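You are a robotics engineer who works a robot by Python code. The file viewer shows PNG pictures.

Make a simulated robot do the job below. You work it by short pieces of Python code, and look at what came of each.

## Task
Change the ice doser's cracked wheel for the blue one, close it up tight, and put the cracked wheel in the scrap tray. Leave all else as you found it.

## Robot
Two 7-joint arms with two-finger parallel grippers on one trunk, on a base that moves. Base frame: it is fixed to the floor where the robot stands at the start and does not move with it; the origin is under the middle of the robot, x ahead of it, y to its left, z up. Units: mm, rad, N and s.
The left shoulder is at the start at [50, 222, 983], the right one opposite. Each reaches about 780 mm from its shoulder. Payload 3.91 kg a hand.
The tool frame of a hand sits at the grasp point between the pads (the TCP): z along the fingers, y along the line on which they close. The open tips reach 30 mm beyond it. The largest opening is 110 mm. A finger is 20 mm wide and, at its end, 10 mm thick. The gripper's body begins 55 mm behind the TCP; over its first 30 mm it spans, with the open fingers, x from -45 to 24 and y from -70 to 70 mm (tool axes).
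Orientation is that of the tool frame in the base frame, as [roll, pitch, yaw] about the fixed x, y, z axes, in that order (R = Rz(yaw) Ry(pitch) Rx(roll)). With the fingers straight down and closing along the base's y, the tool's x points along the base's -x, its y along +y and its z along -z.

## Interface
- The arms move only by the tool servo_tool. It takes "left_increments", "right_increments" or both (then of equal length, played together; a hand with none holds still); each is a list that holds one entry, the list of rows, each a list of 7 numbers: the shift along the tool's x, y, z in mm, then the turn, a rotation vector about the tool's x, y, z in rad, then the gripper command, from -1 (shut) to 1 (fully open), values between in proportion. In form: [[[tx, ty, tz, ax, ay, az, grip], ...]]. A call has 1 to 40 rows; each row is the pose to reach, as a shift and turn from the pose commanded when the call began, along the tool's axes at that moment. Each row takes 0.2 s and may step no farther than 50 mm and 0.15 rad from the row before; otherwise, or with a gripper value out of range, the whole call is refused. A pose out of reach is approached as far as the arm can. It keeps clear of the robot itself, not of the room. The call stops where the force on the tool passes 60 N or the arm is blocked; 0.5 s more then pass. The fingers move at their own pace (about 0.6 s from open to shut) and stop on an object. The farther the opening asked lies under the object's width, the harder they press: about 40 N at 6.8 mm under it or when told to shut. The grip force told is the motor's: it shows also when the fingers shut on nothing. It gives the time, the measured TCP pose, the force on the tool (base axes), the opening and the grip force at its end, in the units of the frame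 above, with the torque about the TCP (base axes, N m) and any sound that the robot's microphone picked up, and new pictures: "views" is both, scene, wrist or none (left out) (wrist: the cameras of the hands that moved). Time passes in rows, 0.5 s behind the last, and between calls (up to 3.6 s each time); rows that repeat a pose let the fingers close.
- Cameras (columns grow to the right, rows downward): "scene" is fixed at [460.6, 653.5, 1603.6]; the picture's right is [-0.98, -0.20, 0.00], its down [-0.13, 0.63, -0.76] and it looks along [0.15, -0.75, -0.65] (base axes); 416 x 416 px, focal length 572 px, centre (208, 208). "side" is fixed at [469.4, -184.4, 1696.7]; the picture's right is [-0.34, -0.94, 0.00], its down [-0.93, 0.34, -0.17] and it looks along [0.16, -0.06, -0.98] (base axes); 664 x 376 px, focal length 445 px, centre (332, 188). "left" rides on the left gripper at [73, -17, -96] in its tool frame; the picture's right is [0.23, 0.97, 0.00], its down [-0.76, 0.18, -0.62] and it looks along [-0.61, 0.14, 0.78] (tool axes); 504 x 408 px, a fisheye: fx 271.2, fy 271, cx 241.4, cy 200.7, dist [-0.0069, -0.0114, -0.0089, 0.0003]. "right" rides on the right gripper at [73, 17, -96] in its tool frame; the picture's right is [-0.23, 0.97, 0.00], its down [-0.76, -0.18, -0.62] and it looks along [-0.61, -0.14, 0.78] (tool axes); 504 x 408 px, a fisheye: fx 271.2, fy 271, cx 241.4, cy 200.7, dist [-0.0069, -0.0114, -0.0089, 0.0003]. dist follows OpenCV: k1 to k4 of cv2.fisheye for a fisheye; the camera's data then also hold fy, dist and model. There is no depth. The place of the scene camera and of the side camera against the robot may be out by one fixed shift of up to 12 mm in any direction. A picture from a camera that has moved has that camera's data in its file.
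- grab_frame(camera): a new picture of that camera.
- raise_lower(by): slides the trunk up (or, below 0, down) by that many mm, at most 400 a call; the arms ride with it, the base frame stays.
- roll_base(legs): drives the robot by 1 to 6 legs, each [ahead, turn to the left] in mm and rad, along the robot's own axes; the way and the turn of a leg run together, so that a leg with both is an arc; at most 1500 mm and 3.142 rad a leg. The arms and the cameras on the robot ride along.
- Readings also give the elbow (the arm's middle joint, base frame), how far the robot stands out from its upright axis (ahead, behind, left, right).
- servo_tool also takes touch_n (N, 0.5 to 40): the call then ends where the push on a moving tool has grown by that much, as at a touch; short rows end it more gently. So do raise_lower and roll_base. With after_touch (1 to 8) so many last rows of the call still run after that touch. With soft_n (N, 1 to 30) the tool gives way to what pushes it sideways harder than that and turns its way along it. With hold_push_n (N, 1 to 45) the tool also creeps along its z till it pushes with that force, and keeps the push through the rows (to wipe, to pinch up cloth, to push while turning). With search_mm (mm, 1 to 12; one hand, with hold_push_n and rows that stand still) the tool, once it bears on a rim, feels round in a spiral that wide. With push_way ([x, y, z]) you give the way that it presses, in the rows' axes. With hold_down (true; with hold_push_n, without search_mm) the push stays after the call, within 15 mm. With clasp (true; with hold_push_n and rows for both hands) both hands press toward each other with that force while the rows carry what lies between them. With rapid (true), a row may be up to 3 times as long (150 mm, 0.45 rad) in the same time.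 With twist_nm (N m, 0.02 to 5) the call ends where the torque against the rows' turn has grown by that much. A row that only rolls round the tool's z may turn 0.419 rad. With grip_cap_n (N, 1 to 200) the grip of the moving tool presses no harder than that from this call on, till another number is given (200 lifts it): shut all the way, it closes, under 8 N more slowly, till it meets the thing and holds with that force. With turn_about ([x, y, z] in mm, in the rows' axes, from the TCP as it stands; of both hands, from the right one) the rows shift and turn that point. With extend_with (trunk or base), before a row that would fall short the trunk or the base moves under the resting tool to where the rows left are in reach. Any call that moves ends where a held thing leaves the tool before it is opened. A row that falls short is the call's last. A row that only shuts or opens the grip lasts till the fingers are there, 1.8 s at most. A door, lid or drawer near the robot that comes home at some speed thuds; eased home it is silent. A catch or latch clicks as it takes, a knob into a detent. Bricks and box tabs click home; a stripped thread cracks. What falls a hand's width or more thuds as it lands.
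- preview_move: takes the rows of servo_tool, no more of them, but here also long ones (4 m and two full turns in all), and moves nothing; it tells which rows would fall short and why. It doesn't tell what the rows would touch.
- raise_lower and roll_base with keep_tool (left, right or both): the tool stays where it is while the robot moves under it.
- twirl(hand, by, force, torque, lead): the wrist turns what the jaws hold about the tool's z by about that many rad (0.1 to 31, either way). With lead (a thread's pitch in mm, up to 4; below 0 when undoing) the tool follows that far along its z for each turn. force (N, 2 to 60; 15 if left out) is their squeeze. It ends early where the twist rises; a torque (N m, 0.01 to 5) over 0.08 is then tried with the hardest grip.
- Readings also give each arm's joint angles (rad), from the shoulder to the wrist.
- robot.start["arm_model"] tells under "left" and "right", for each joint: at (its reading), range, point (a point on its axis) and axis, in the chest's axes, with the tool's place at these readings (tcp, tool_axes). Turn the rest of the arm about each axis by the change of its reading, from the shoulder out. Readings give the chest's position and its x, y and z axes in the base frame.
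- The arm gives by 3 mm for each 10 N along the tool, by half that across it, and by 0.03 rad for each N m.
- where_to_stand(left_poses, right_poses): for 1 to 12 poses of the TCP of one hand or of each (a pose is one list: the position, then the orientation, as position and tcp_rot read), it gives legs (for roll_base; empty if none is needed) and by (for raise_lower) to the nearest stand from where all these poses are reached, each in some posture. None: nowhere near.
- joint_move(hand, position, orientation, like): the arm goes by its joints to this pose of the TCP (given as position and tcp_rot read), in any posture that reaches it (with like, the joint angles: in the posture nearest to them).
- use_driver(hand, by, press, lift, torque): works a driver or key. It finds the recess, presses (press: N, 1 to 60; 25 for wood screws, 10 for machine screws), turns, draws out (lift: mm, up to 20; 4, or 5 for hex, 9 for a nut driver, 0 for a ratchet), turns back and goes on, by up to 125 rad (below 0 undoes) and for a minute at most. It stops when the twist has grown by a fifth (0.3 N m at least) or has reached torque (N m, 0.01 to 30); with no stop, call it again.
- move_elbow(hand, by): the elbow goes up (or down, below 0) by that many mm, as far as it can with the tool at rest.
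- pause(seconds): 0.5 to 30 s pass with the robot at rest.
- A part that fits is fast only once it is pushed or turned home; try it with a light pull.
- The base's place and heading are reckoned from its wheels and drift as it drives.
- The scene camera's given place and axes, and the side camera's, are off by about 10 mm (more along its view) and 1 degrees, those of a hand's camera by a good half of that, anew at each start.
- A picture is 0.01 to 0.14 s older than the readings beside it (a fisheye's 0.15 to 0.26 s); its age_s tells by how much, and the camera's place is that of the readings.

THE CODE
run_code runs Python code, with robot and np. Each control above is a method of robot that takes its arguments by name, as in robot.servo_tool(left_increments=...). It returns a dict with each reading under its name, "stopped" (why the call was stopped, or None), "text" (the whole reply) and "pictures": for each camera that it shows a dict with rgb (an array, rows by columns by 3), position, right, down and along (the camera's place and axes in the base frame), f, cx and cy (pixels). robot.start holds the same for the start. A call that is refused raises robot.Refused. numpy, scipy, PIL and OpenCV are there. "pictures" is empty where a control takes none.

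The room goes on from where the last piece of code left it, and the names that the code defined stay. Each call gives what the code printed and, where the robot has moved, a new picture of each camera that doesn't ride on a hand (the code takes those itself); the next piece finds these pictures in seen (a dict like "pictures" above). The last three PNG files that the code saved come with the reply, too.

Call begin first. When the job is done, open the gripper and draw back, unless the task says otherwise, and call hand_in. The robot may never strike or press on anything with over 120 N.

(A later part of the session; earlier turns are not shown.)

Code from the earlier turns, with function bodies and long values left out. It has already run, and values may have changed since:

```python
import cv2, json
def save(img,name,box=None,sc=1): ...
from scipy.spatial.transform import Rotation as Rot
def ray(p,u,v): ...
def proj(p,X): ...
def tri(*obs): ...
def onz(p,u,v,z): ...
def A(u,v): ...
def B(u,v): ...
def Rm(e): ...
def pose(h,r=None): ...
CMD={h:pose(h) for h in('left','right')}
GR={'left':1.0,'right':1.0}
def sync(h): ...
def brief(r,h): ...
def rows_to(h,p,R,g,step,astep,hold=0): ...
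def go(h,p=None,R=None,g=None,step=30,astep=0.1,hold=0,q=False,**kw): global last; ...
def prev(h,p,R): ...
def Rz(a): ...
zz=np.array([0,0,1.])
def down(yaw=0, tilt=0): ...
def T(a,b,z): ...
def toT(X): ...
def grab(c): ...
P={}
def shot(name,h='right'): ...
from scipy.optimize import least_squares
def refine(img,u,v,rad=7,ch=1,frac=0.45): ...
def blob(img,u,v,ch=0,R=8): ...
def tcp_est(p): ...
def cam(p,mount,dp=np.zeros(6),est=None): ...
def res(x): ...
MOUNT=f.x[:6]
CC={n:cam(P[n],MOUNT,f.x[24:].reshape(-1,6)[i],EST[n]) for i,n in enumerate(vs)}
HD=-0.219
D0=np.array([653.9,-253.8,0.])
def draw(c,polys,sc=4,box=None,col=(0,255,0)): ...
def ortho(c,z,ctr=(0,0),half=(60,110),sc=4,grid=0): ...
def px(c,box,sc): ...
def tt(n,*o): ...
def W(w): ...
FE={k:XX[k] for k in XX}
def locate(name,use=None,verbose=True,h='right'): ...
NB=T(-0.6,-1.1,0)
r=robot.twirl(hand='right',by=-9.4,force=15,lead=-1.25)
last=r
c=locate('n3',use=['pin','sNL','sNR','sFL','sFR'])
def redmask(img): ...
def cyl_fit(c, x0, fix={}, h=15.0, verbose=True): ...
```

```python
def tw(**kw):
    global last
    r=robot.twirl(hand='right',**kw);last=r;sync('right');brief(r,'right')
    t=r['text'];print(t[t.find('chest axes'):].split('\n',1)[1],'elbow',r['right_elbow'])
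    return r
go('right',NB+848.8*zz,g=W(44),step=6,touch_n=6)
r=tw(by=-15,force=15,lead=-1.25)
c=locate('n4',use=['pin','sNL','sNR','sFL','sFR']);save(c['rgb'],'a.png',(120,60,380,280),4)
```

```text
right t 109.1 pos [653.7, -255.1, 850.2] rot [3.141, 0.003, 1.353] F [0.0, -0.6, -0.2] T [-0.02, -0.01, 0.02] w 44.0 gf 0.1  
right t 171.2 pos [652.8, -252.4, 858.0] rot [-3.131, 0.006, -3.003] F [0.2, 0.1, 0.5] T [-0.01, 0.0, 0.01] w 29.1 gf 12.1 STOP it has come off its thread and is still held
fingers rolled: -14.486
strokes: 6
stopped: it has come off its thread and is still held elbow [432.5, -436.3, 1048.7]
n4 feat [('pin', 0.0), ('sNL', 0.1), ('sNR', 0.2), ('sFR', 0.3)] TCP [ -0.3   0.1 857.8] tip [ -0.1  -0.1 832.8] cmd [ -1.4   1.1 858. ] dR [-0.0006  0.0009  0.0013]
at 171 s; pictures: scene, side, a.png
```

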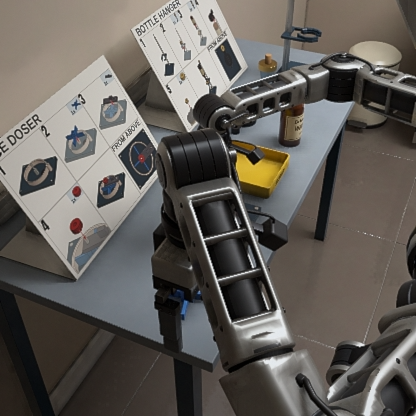

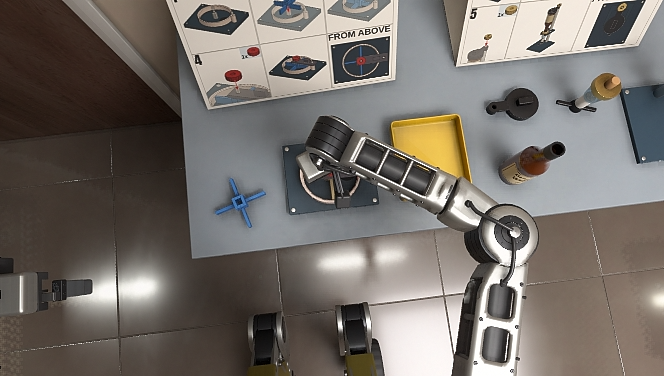

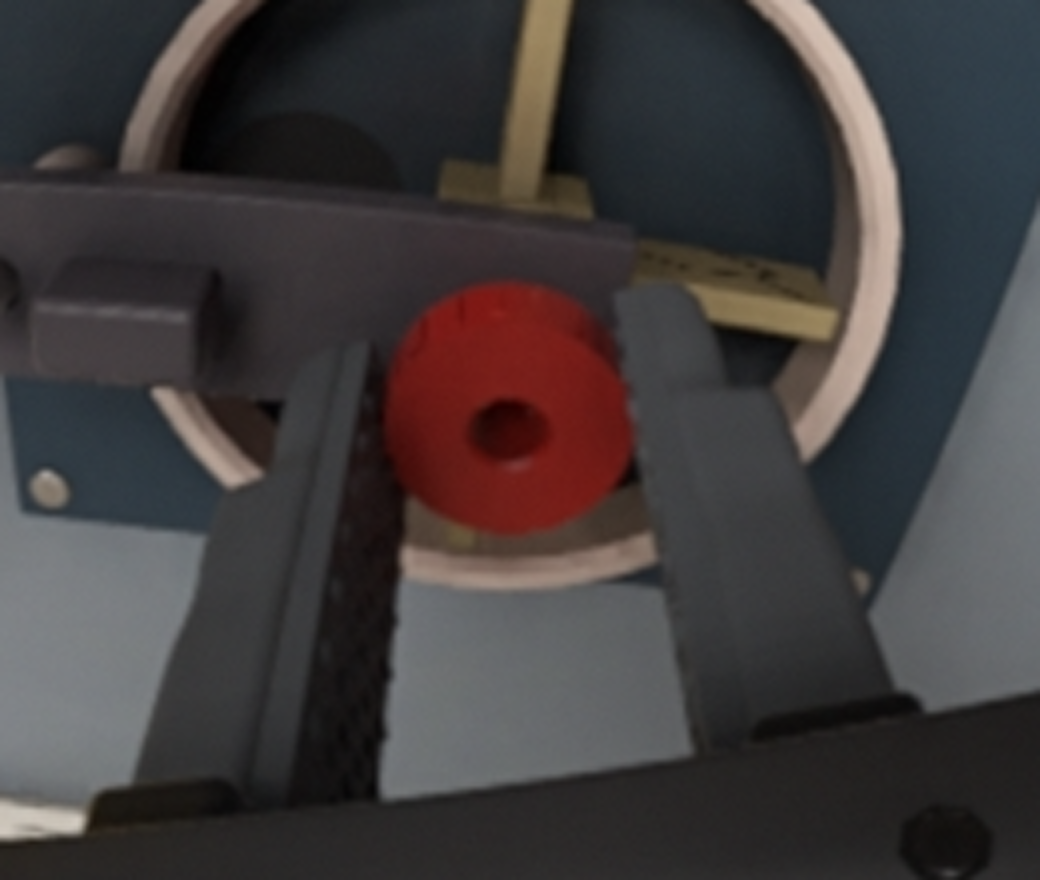

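```python
Rn=down(0.36)
print(Rot.from_matrix(CMD['right'][1]@Rn.T).as_rotvec())
go('right',g=-1,hold=2)
go('right',NB+875*zz,Rn,step=3,touch_n=6)
go('right',NB+905*zz,down(0),step=15,hold=2)
r=robot.move_elbow(hand='right',by=70);last=r;print(r['right_elbow'])
c=locate('n5');save(c['rgb'],'a.png',None,2.5)
```

```text
[-0.00965325 -0.0074174  -0.00243909]
right t 171.9 pos [652.8, -252.4, 858.0] rot [-3.131, 0.006, -3.003] F [0.0, 0.2, 0.3] T [0.02, 0.02, 0.02] w 28.5 gf 37.5  
right t 173.6 pos [653.0, -254.4, 875.2] rot [-3.14, -0.002, -2.995] F [0.2, -0.3, 0.0] T [-0.02, 0.0, 0.0] w 28.5 gf 38.1  
right t 175.0 pos [653.3, -255.0, 905.3] rot [-3.136, -0.001, 2.927] F [-0.1, -0.2, 0.1] T [-0.03, -0.01, 0.02] w 28.5 gf 37.7  
[427.9, -429.4, 1137.4]
n5 feat [('shaft', 2.8), ('pin', 0.3), ('sNL', 0.3), ('sNR', 0.1), ('sFL', 0.4), ('sFR', 0.4)] TCP [ -0.2  -1.6 904.7] tip [ -0.2  -1.7 879.7] cmd [ -0.6  -1.1 905. ] dR [-0.0037  0.0009  0.0051]
at 176 s; pictures: scene, side, a.png
```

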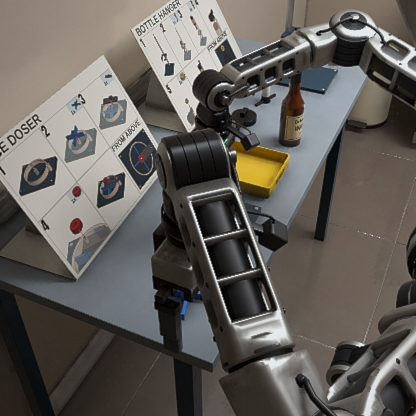

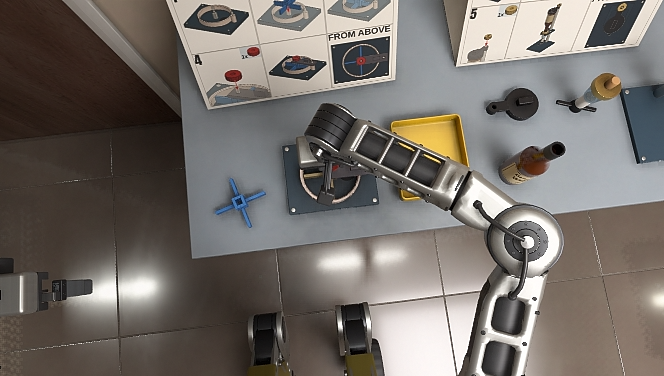

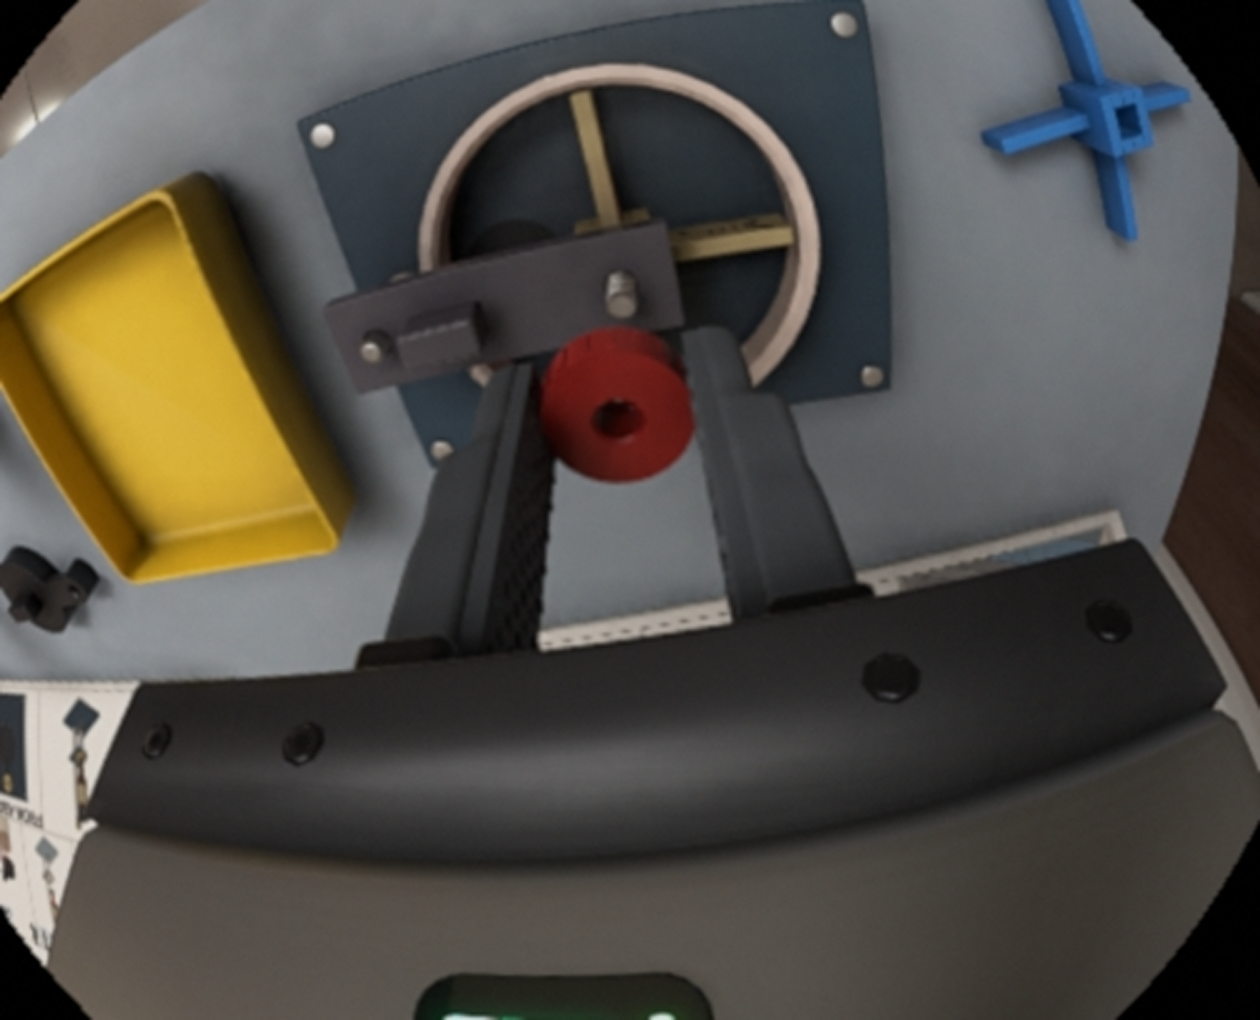

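```python
FE.pop('shaft')
save(ortho(CC['c7'],763,(20,0),(200,320),2,20),'a.png')
for p in [T(60,150,800),T(112,0,810)]: print(prev('right',p,down(0)),prev('right',p,down(-np.pi/2)))
```

```text
every row is in reach every row is in reach
every row is in reach every row is in reach
at 176 s; pictures: scene, side, a.png
```

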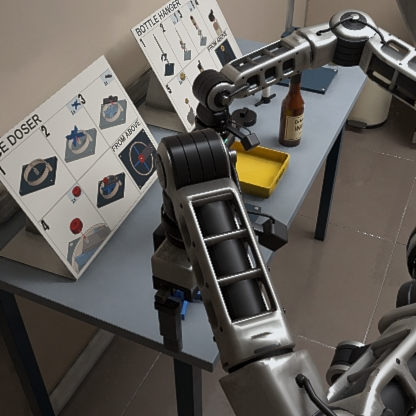

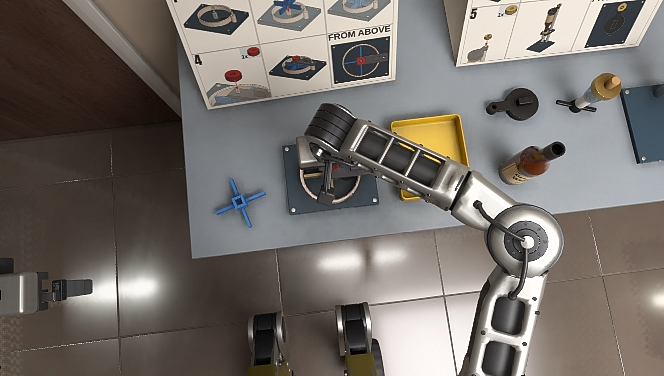

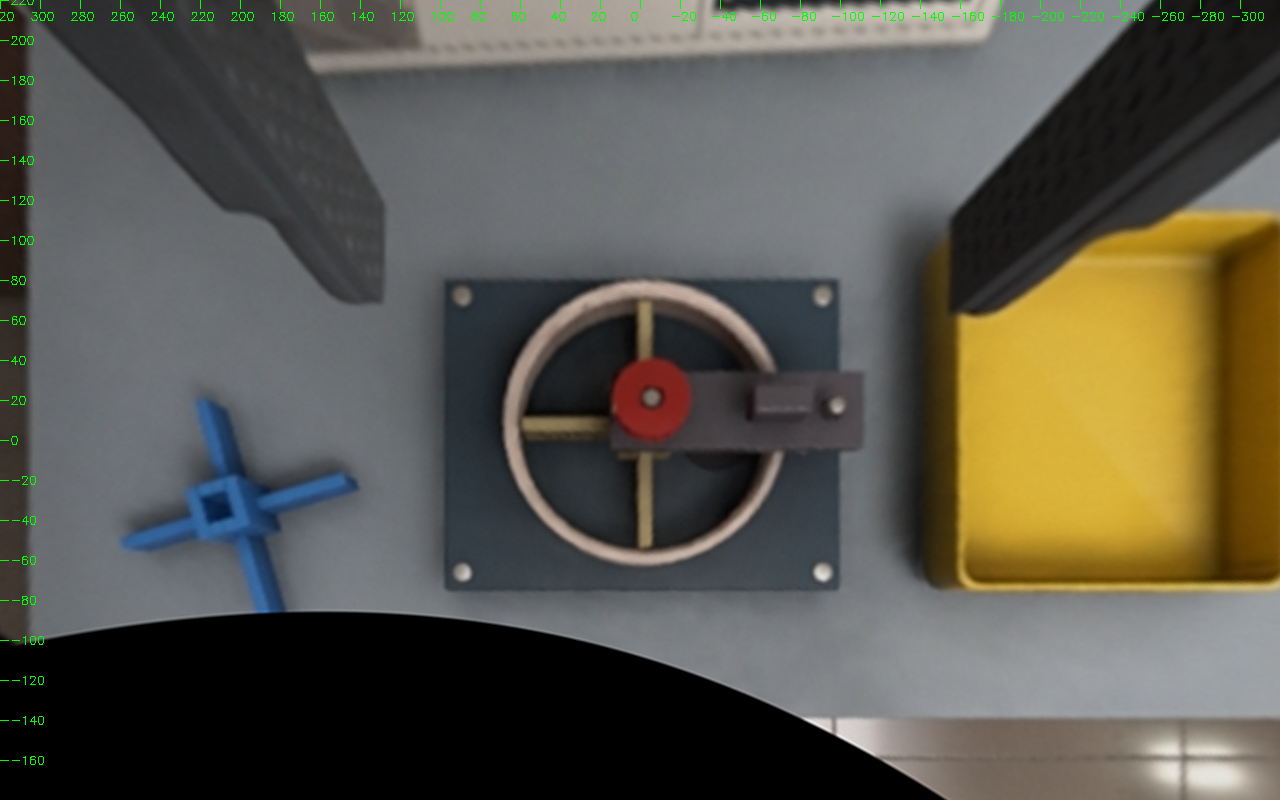

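```python
go('right',T(60,150,900),down(0),q=True)
go('right',T(60,150,812),step=20,hold=1)
r=go('right',T(60,150,788),step=1.5,touch_n=3)
print(toT(pose('right')[0]))
```

```text
right t 179.2 pos [744.8, -121.5, 809.4] rot [-3.138, 0.0, 2.926] F [0.1, 0.7, -0.6] T [0.04, -0.01, -0.02] w 28.5 gf 38.3  
off target [-1.5  0.   6. ]
right t 182.4 pos [743.6, -120.4, 794.0] rot [-3.14, 0.0, 2.929] F [0.3, -0.4, -0.6] T [-0.01, 0.0, 0.01] w 28.5 gf 37.5  
[ 58.6 149.7 794. ]
at 182 s; pictures: scene, side
```

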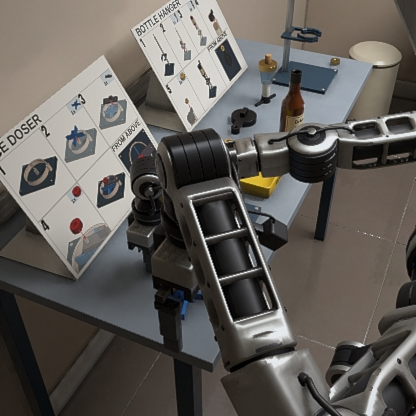

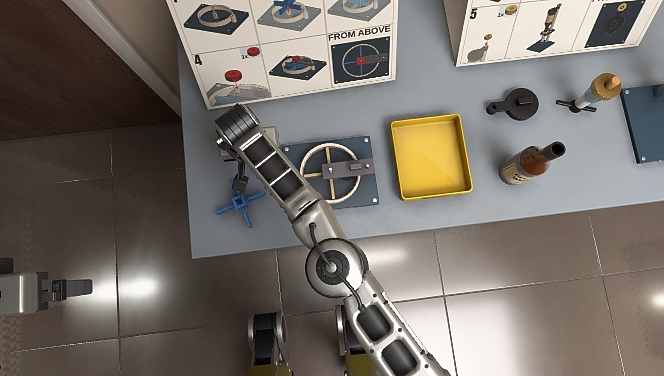

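```python
print(r['text'])
print(prev('right',T(60,150,780),down(0)))
c=locate('n6',use=['sNL','sFL']);save(c['rgb'],'a.png',None,2.5)
```

```text
time_s: 182.4
left_position: [577.6, 203.2, 1080.0]
left_tcp_rot: [-3.141, 0.0, 2.902]
left_force: [-0.8, -0.1, 0.4]
left_torque: [0.02, -0.01, -0.03]
left_gripper_width: 110.2
left_gripper_force: 0.0
left_joint angles: [2.396, 1.274, -1.772, 1.962, -1.101, 2.014, -2.37]
left_elbow: [425.9, 410.8, 1137.4]
right_position: [743.6, -120.4, 794.0]
right_tcp_rot: [-3.14, 0.0, 2.929]
right_force: [0.3, -0.4, -0.6]
right_torque: [-0.01, 0.0, 0.01]
right_gripper_width: 28.5
right_gripper_force: 37.5
right_joint angles: [1.435, -0.426, -1.789, 0.155, -1.433, 1.424, -2.581]
right_elbow: [467.6, -198.2, 1025.6]
right hand out of reach, approached as far as the arm can: row 14 (row 14: joint 2 at its end (1 is at the shoulder); short by 3.0 mm and 0.0 rad)
right joints allow a turn about the tool's z of: [5.585, -0.349]
trunk travel left (down, up): [-310.0, 172.0]
robot x, y, heading: [183.1, -44.2, -0.238]
stands out: [606.0, 293.0, 566.0, 293.0]
chest position: [186.7, -46.0, 1063.7]
chest axes: [[0.9715, -0.237, 0.0], [0.237, 0.9715, 0.0], [0.0, 0.0, 1.0]]
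right hand would fall short: row 1 (row 1: joint 2 at its end (1 is at the shoulder); short by 6.0 mm and 0.0 rad; the last pose is in reach with the trunk moved by -50.0 mm; with extend_with the robot looks for a place from which the rows are in reach)
n6 feat [('sFL', 0.1)] TCP [ 58.7 149.3 793.7] tip [ 58.7 149.3 768.7] cmd [ 58.6 149.7 794. ] dR [-0.0007  0.0002 -0.0001]
at 182 s; pictures: scene, side, a.png
```

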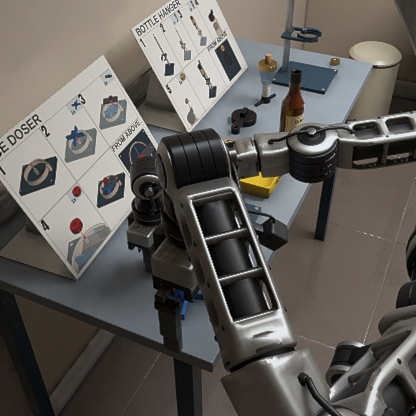

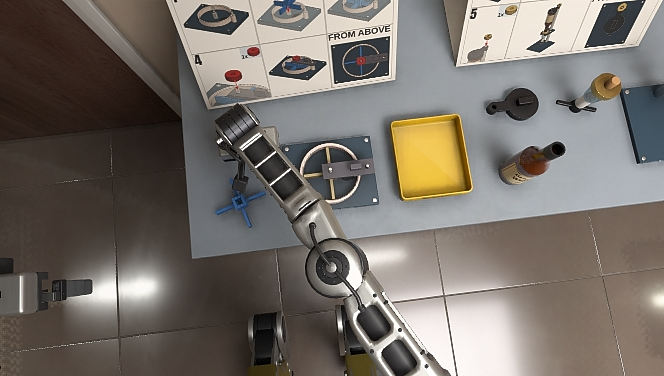

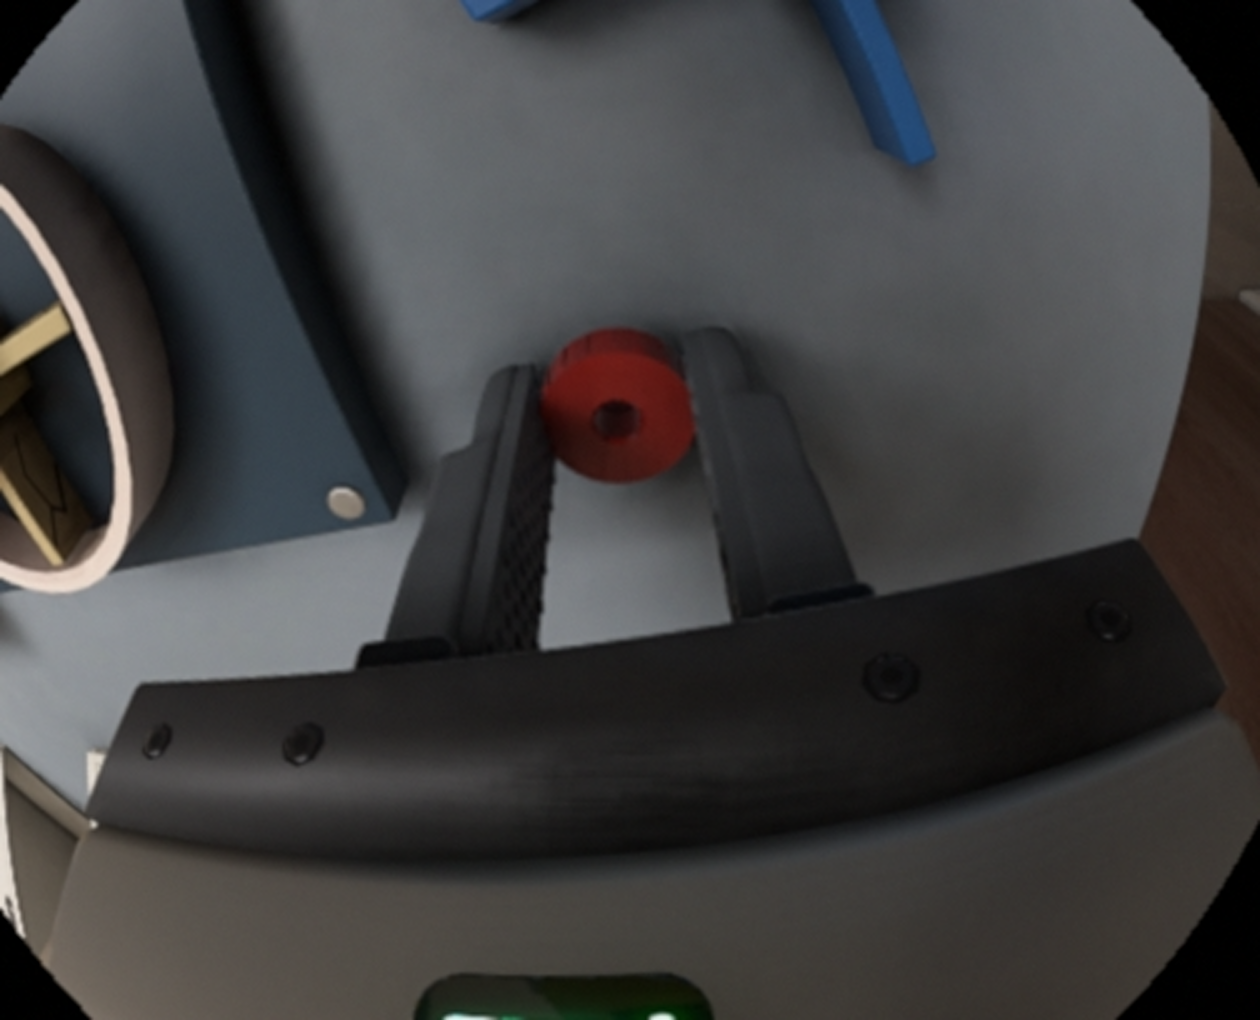

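```python
_go=go
def go(h,*a,**k):
    r=_go(h,*a,**k)
    for ln in r['text'].split('\n'):
        if 'out of reach' in ln or 'sound' in ln.lower() or 'microphone' in ln or 'heard' in ln: print('  !',ln)
    return r
go('right',T(50,140,900),down(0),step=20)
go('right',T(-110,-90,1060),down(0))
print(last['right_elbow'],last['stands out'])
r=robot.roll_base(legs=[[-100,0],[0,0.6],[185,0],[0,-0.6]]);last=r
print(r['text']);sync('left');sync('right')
```

```text
right t 183.9 pos [733.6, -129.6, 898.7] rot [3.138, 0.001, 2.92] F [0.2, -0.3, -0.1] T [0.0, 0.0, -0.03] w 28.5 gf 38.1  
right t 186.6 pos [525.3, -319.8, 1057.6] rot [3.138, 0.001, 2.922] F [0.3, -0.2, 0.1] T [0.01, -0.01, 0.03] w 28.5 gf 38.0  
[323.1, -512.3, 1173.1] [440.0, 293.0, 565.0, 483.0]
time_s: 192.3
left_position: [652.7, 290.2, 1080.1]
left_tcp_rot: [-3.141, 0.0, 2.902]
left_force: [0.0, -0.3, -0.5]
left_torque: [-0.01, -0.01, 0.0]
left_gripper_width: 110.2
left_gripper_force: 0.0
left_joint angles: [2.454, 1.264, -1.833, 1.951, -1.089, 2.005, -2.379]
left_elbow: [496.9, 496.6, 1143.2]
right_position: [598.7, -233.7, 1057.1]
right_tcp_rot: [3.138, 0.0, 2.92]
right_force: [0.0, 0.3, 0.0]
right_torque: [0.0, 0.02, -0.04]
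right_gripper_width: 28.5
right_gripper_force: 38.2
right_joint angles: [2.115, 0.794, -1.63, 1.806, -1.115, 1.794, -2.105]
right_elbow: [393.6, -426.3, 1172.0]
trunk travel left (down, up): [-302.0, 181.0]
robot x, y, heading: [258.1, 40.8, -0.236]
stands out: [441.0, 293.0, 565.0, 483.0]
chest position: [261.0, 41.1, 1060.4]
chest axes: [[0.9714, -0.2373, 0.0], [0.2373, 0.9714, 0.0001], [0.0, -0.0001, 1.0]]
at 192 s; pictures: scene, side
```

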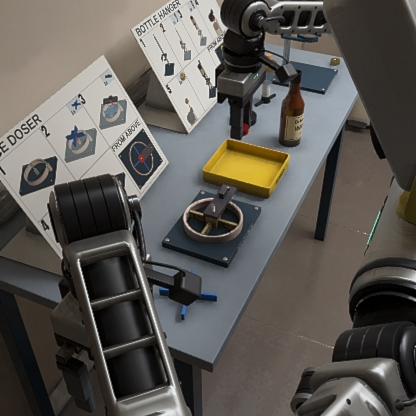

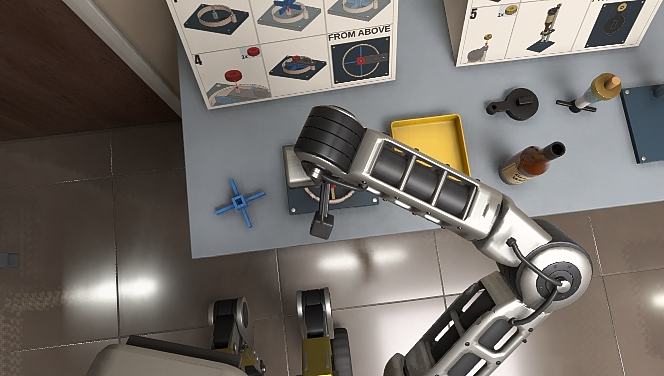

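```python
views=[('e0',(0,0,930),0,0),('e1',(-10,0,920),0.5,0),('e2',(0,0,930),-0.8,0),('e3',(0,0,940),-1.57,0.0),('e4',(0,0,940),-2.4,0.0),('e5',(0,0,940),-3.1,0.0)]
for n,p,y,t in views:
    tx=prev('right',T(*p),down(y,t))
    if tx!='every row is in reach': print(n,tx);continue
    go('right',T(*p),down(y,t),hold=3,q=True);pp=shot(n)
    print(n,(pp['tcp'][0]-CMD['right'][0]).round(1))
names2=[v[0] for v in views if v[0] in P]
ims=[draw(cam(P[n],MOUNT),[[FE[k]] for k in FE],1,(0,0,504,290)) for n in names2]
while len(ims)%3:ims.append(ims[0]*0)
save(np.vstack([np.hstack(ims[i:i+3]) for i in range(0,len(ims),3)]),'a.png')
```

```text
e0 [ 1.  -0.7  2.2]
e1 [ 2.2 -0.2  1.1]
e2 [ 1.5  0.5 -0.9]
e3 [ 0.5 -0.4 -1.2]
e4 [ 0.8 -0.4 -1.6]
e5 [ 1.5 -0.5  0.2]
at 206 s; pictures: scene, side, a.png
```

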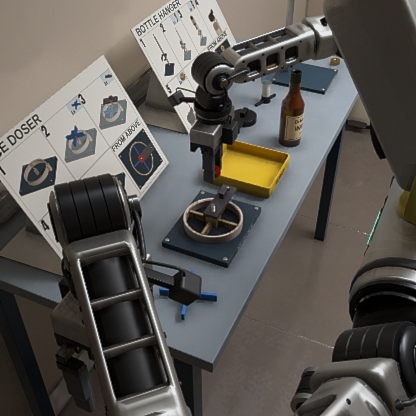

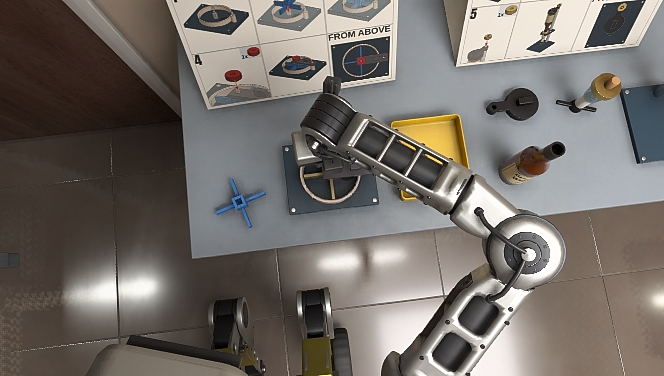

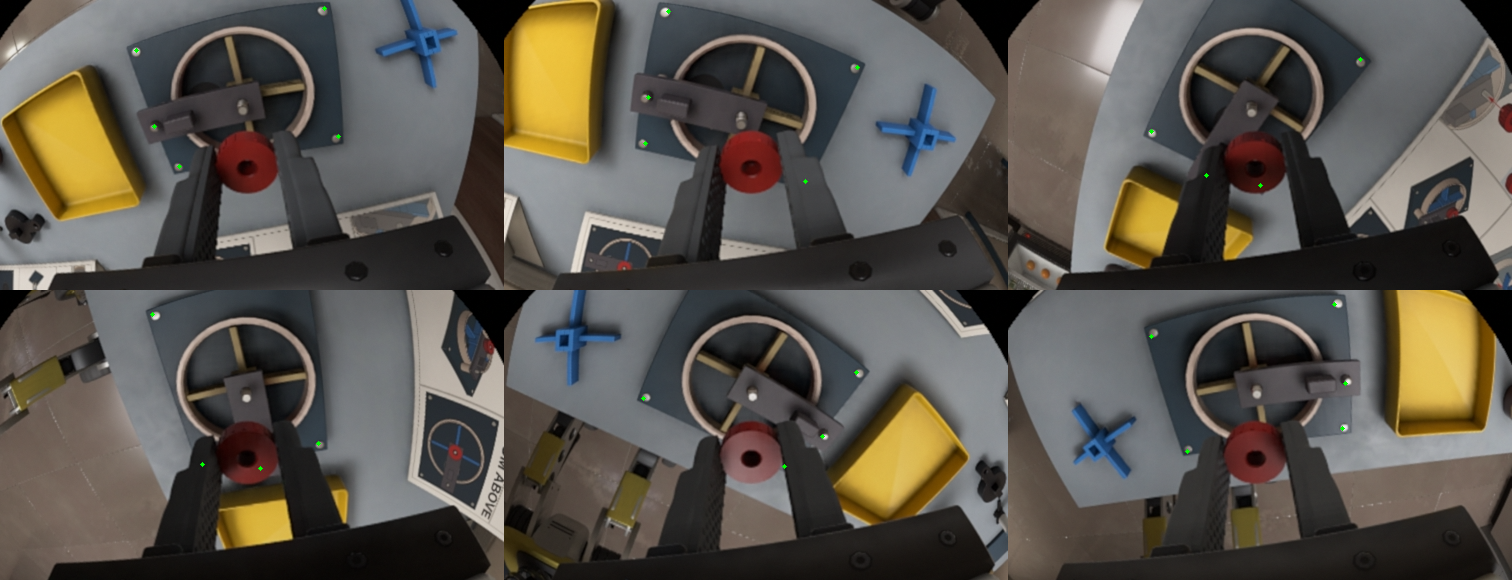

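```python
vis={'e0':['pin','sNL','sNR','sFL','sFR'],'e1':['pin','sNL','sNR','sFR'],'e2':['sNR','sFL'],'e3':['sNL','sFR'],'e4':['pin','sNL','sFR'],'e5':['pin','sNL','sNR','sFL','sFR']}
OB2=[];EST2={n:tcp_est(P[n]) for n in vis}
for n in vis:
    c=cam(P[n],MOUNT)
    for k in vis[n]:
        b=tuple(proj(c,FE[k])[0])
        for it in range(3):
            if b is not None:b=blob(P[n]['rgb'],*b)
        if b is not None:OB2.append((n,k,*b))
vs2=list(vis)
def mv(X,s):return D0+Rz(s[3])@(X-D0)+s[:3]
def res2(x):
    s_=x[:4];dp=x[4:].reshape(-1,6)
    cs={n:cam(P[n],MOUNT,dp[i],EST2[n]) for i,n in enumerate(vs2)}
    r=[(proj(cs[n],mv(FE[k],s_))[0]-[u,v])/0.3 for n,k,u,v in OB2]
    return np.concatenate([np.ravel(r),(dp[:,:3]/0.5).ravel(),(dp[:,3:]/0.0015).ravel()])
f2=least_squares(res2,np.zeros(4+6*len(vs2)),x_scale='jac',loss='soft_l1')
S2=f2.x[:4];print(len(OB2),S2.round(4),np.sqrt(np.mean(f2.fun[:2*len(OB2)]**2))*.3)
print(f2.x[4:].reshape(-1,6).round(3))
for i,n in enumerate(vs2):CC[n]=cam(P[n],MOUNT,f2.x[4:].reshape(-1,6)[i],EST2[n])
S2[2]=0
FE={k:mv(FE[k],S2) for k in FE};D0=D0+S2[:3];HD+=S2[3]
nn=np.array([np.cos(HD),np.sin(HD),0]);ll=np.array([-np.sin(HD),np.cos(HD),0])
print(D0,HD,{k:toT(FE[k]) for k in FE})
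BIAS=np.array([1.2,0.0,-0.2])
go('right',T(0,0,940),down(0),astep=0.14,q=True)
go('right',T(55,150,900),down(0),q=True)
go('right',T(55,150,812),step=20,hold=1)
r=go('right',T(55,150,784),step=1.5,touch_n=3)
print(toT(pose('right')[0]),r['right_joint angles'])
```

```text
18 [ 0.9445 -2.9366 -0.6285 -0.006 ] 0.09747942230394364
[[-0.422 -0.369  0.523 -0.     0.    -0.   ]
 [ 0.16   0.053 -0.661  0.    -0.    -0.   ]
 [ 0.049 -0.241 -0.166 -0.    -0.     0.   ]
 [-0.131  0.093  0.25   0.     0.    -0.   ]
 [ 0.229  0.19   0.185  0.    -0.    -0.   ]
 [ 0.04   0.208 -0.221  0.    -0.     0.001]]
[ 654.84445896 -256.73662544    0.        ] -0.22496872402202148 {'pin': array([ -0.3, -76.8, 820.1]), 'sNL': array([-66.6,  86. , 775.2]), 'sNR': array([-66.6, -86.4, 776. ]), 'sFL': array([ 66. ,  86.2, 775.7]), 'sFR': array([ 66.1, -86.6, 775.4])}
right t 214.4 pos [741.5, -122.4, 810.7] rot [3.14, 0.001, 2.916] F [0.2, 0.3, -0.6] T [0.01, 0.01, -0.03] w 28.5 gf 38.0  
right t 217.9 pos [742.8, -123.7, 793.3] rot [3.14, 0.001, 2.916] F [-0.3, -0.2, 1.4] T [0.0, -0.02, 0.02] w 28.5 gf 37.8 STOP stopped in row 15 (right hand): the force on the tool changed by as much as was asked; the commanded pose now lies on the row's line, as far along as the tool got
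[ 56.1 149.3 793.3] [1.564, 0.236, -1.838, 1.262, -1.492, 1.309, -2.14]
at 218 s; pictures: scene, side
```

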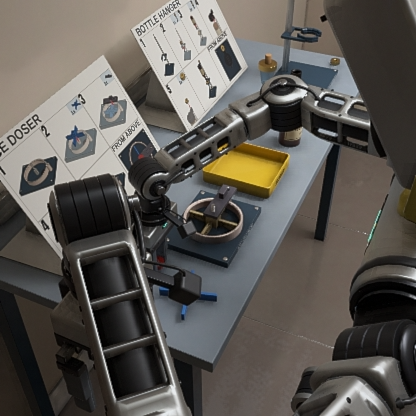

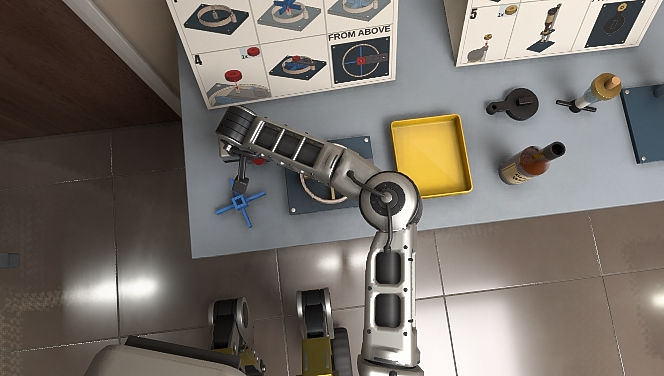

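```python
NUT=pose('right')[0].copy()
shot('nutdown')
go('right',g=W(45),hold=2)
shot('nutdown2')
go('right',NUT+90*zz,step=15,hold=2,q=True)
c=locate('nutup');save(c['rgb'],'a.png',None,2)
go('right',T(0,-52,900)-BIAS,down(-np.pi/2),g=W(30),q=True)
go('right',T(0,-52,868)-BIAS,step=15,hold=3)
c=locate('h0');save(c['rgb'],'b.png',None,2.5)
```

```text
right t 218.8 pos [742.7, -123.0, 792.5] rot [3.14, 0.001, 2.916] F [-0.1, -0.1, 0.6] T [0.04, 0.01, -0.02] w 45.2 gf 0.0  
nutup feat [('sFL', 0.2)] TCP [ 56.5 150.1 882.7] tip [ 56.5 150.2 857.7] cmd [ 56.1 149.3 883.3] dR [ 0.001   0.     -0.0007]
right t 225.5 pos [641.9, -307.2, 869.3] rot [3.137, 0.001, 1.353] F [0.2, 0.6, -0.3] T [-0.02, 0.01, 0.01] w 30.8 gf 0.0  
h0 feat [('pin', 0.2), ('sNR', 0.1), ('sFR', 0.3)] TCP [ -1.2 -53.  868.9] tip [ -1.1 -53.  843.9] cmd [ -1.2 -52.3 868.2] dR [-0.0013 -0.0008  0.0046]
at 226 s; pictures: scene, side, a.png, b.png
```

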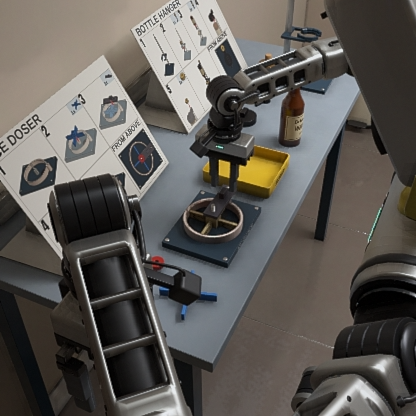

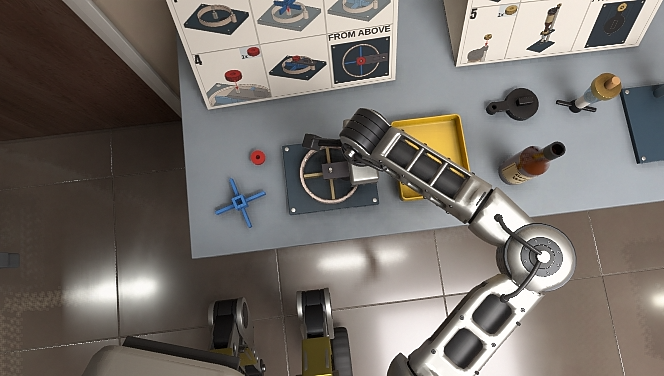

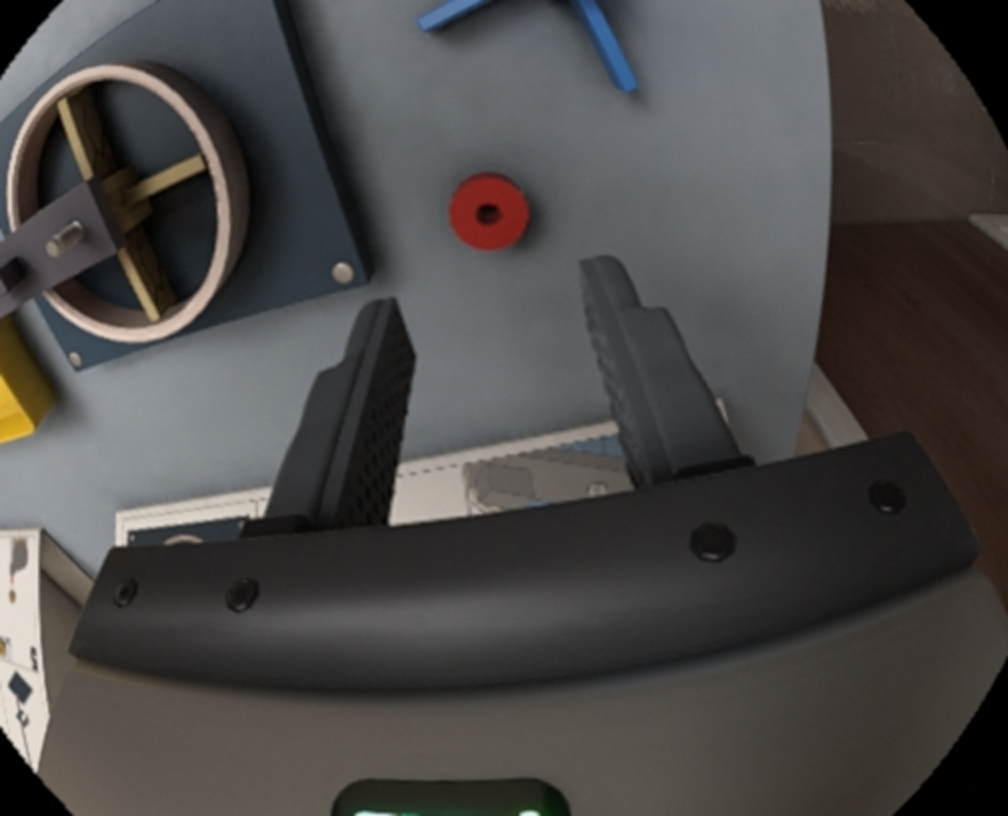

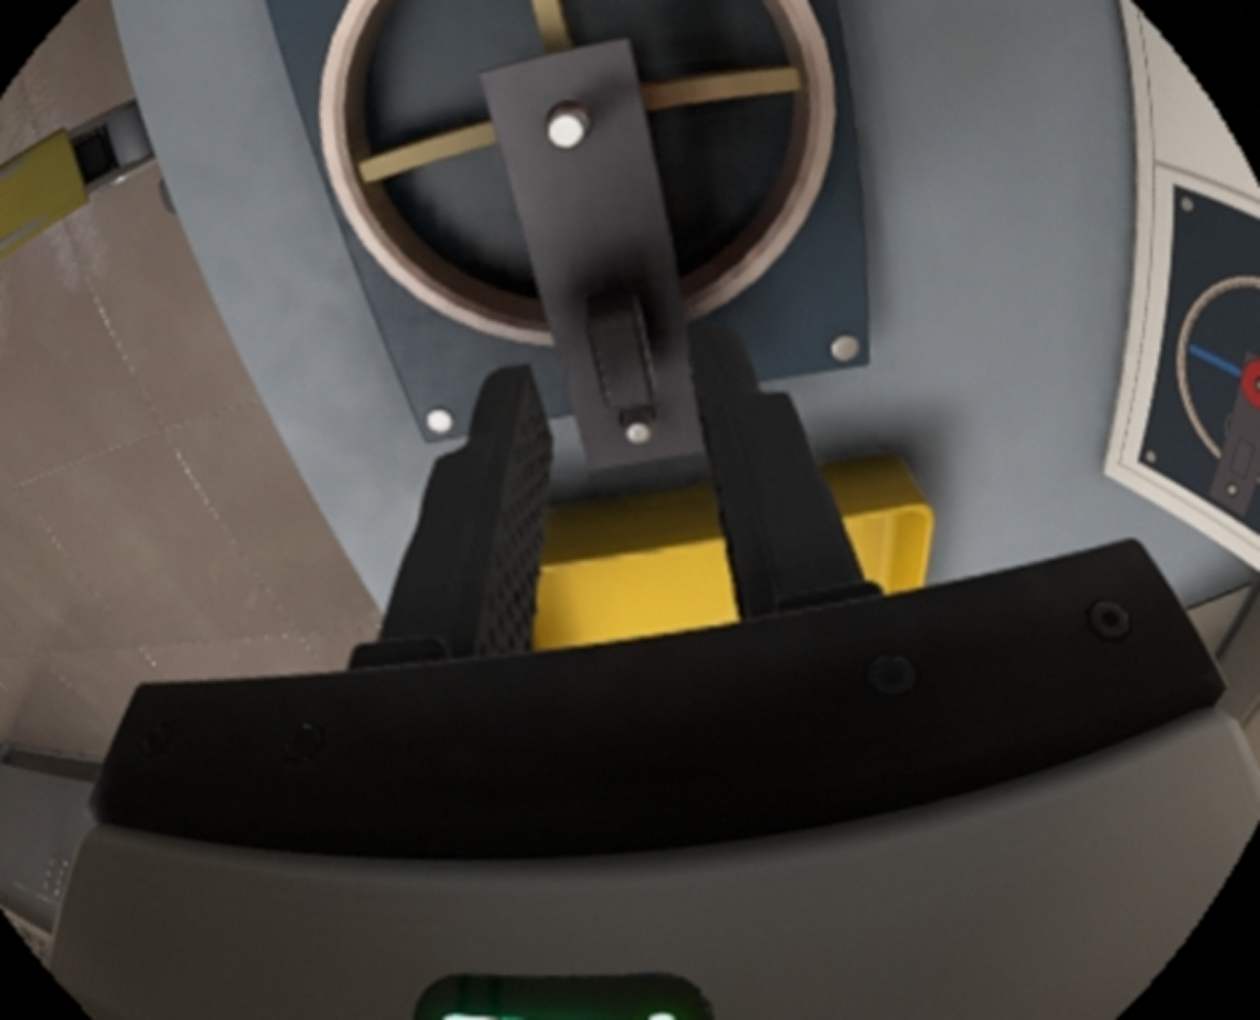

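```python
FE['shaft']=T(0,0,828.5)
c=locate('h0',use='old')
HB=T(-0.2,-51.5,0);RB=down(-np.pi/2-0.003)
go('right',HB+846*zz,RB,step=5,touch_n=5)
c=locate('h1')
go('right',g=-1,hold=5,grip_cap_n=30)
c=locate('h2');save(c['rgb'],'b.png',None,2.5)
r=robot.pause(seconds=1);print(r['right_mean force'],r['right_torque'])
```

```text
h0 feat [('pin', 0.4), ('sNR', 0.1), ('sFR', 0.2), ('shaft', 0.2)] TCP [ -1.3 -53.  868.9] tip [ -1.3 -53.  843.9] cmd [ -1.2 -52.3 868.2] dR [-0.0014 -0.0012  0.0054]
right t 226.9 pos [643.6, -306.3, 845.9] rot [3.139, 0.002, 1.342] F [0.4, 0.3, -0.3] T [0.01, 0.0, 0.01] w 30.8 gf 0.1  
h1 feat [('pin', 0.0), ('sNR', 0.1), ('sFR', 0.3), ('shaft', 0.2)] TCP [  0.1 -52.1 846.3] tip [  0.1 -52.1 821.3] cmd [ -0.2 -51.5 846. ] dR [-0.0016 -0.0008  0.0008]
right t 228.9 pos [643.6, -306.3, 845.8] rot [3.139, 0.002, 1.342] F [0.7, 0.1, -1.2] T [-0.02, -0.01, 0.03] w 10.8 gf 27.8  
h2 feat [('pin', 0.6), ('sNR', 0.3), ('sFR', 0.1), ('shaft', 0.3)] TCP [  0.1 -51.5 845.3] tip [  0.1 -51.5 820.3] cmd [ -0.2 -51.5 846. ] dR [-0.0009 -0.0009  0.0002]
[-0.01, 0.28, 0.09] [0.01, -0.03, 0.01]
at 230 s; pictures: scene, side, b.png
```

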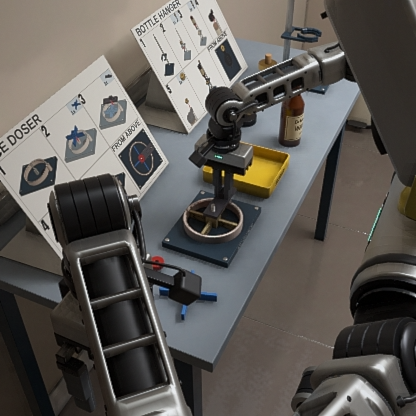

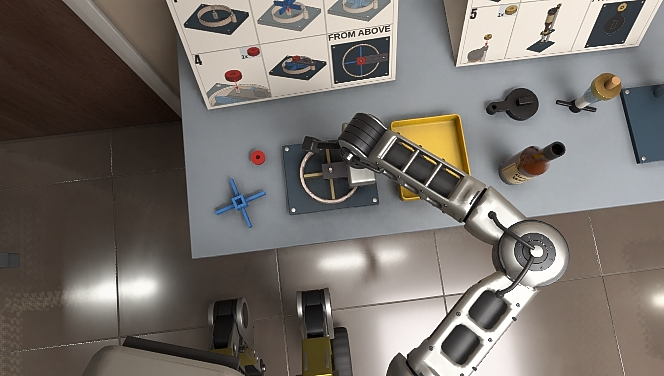

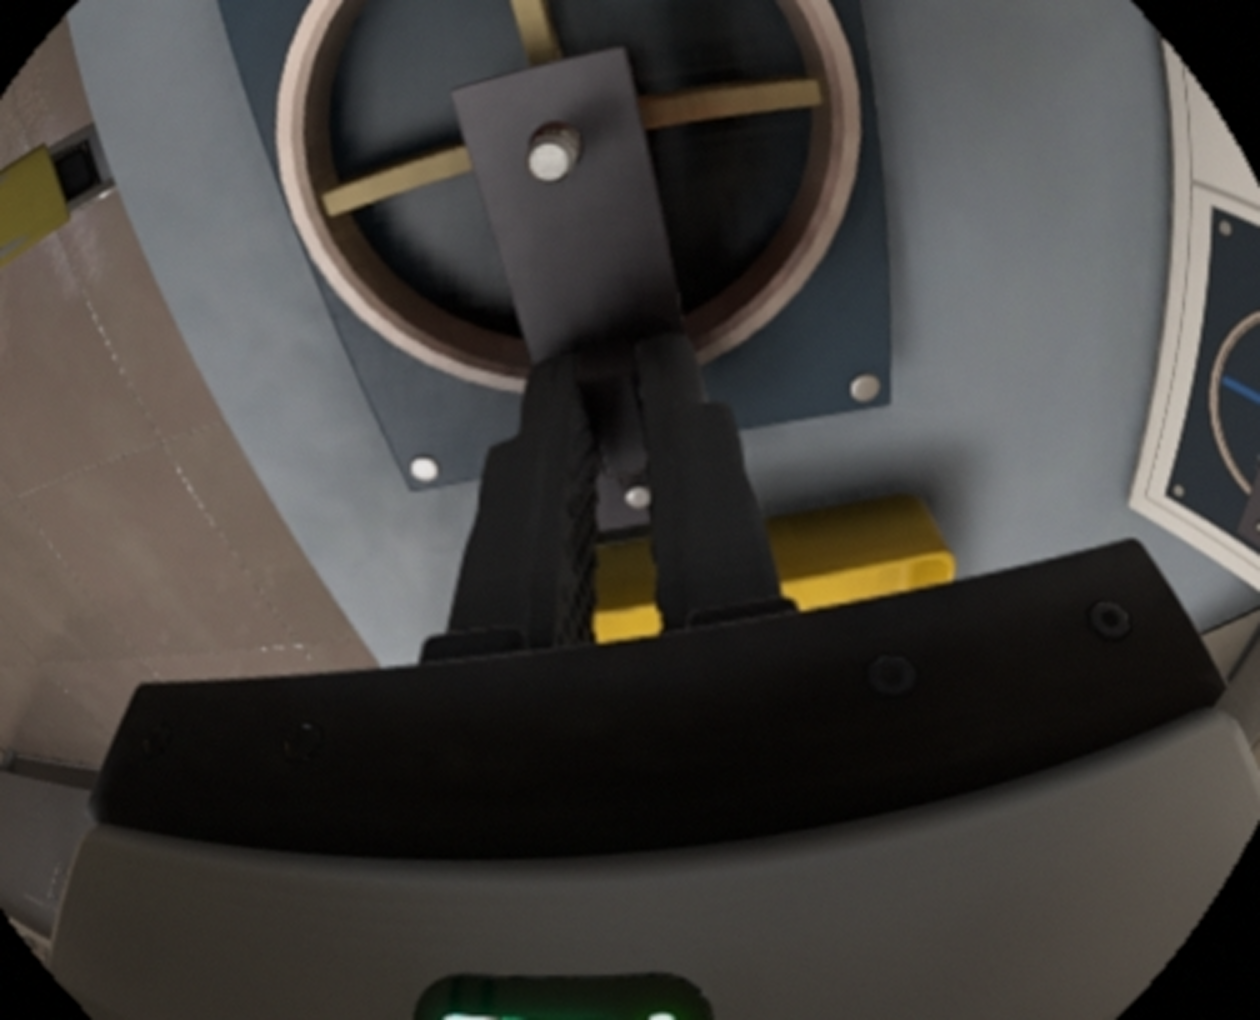

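```python
r=go('right',HB+856*zz,step=1.5,touch_n=8)
c=locate('h3')
if not r['stopped']:
    r=go('right',HB+872*zz,step=2,touch_n=8,hold=2)
c=locate('h4',use=['sNR','sFR']);save(c['rgb'],'a.png',None,2.5)
if not r['stopped']:
    r=go('right',HB+905*zz,step=8,hold=2)
c=locate('h5',use=['sNR','sFR']);save(c['rgb'],'b.png',None,2.5)
```

```text
right t 231.6 pos [644.3, -305.9, 856.8] rot [3.139, 0.002, 1.342] F [0.6, -0.5, -0.5] T [0.0, -0.04, 0.03] w 10.8 gf 27.8  
h3 feat [('pin', 1.1), ('sNR', 0.1), ('sFR', 0.1), ('shaft', 0.2)] TCP [  0.5 -51.1 854.8] tip [  0.5 -51.1 829.8] cmd [ -0.2 -51.5 856. ] dR [-0.0015 -0.0011 -0.0003]
right t 233.8 pos [643.0, -304.8, 872.9] rot [3.139, 0.002, 1.342] F [-0.4, -0.2, -0.8] T [0.01, -0.02, -0.02] w 10.8 gf 27.3  
h4 feat [('sNR', 0.1), ('sFR', 0.1)] TCP [ -0.4 -50.5 872.2] tip [ -0.4 -50.5 847.2] cmd [ -0.2 -51.5 872. ] dR [-0.0018 -0.0007 -0.0003]
right t 235.3 pos [643.2, -306.7, 906.2] rot [3.139, 0.002, 1.342] F [-0.2, -0.7, -0.3] T [0.0, 0.01, -0.06] w 10.8 gf 27.7  
h5 feat [('sNR', 0.2), ('sFR', 0.1)] TCP [ -0.2 -51.6 906.1] tip [ -0.2 -51.6 881.1] cmd [ -0.2 -51.5 905. ] dR [-0.0018 -0.0008 -0.0002]
at 235 s; pictures: scene, side, a.png, b.png
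```

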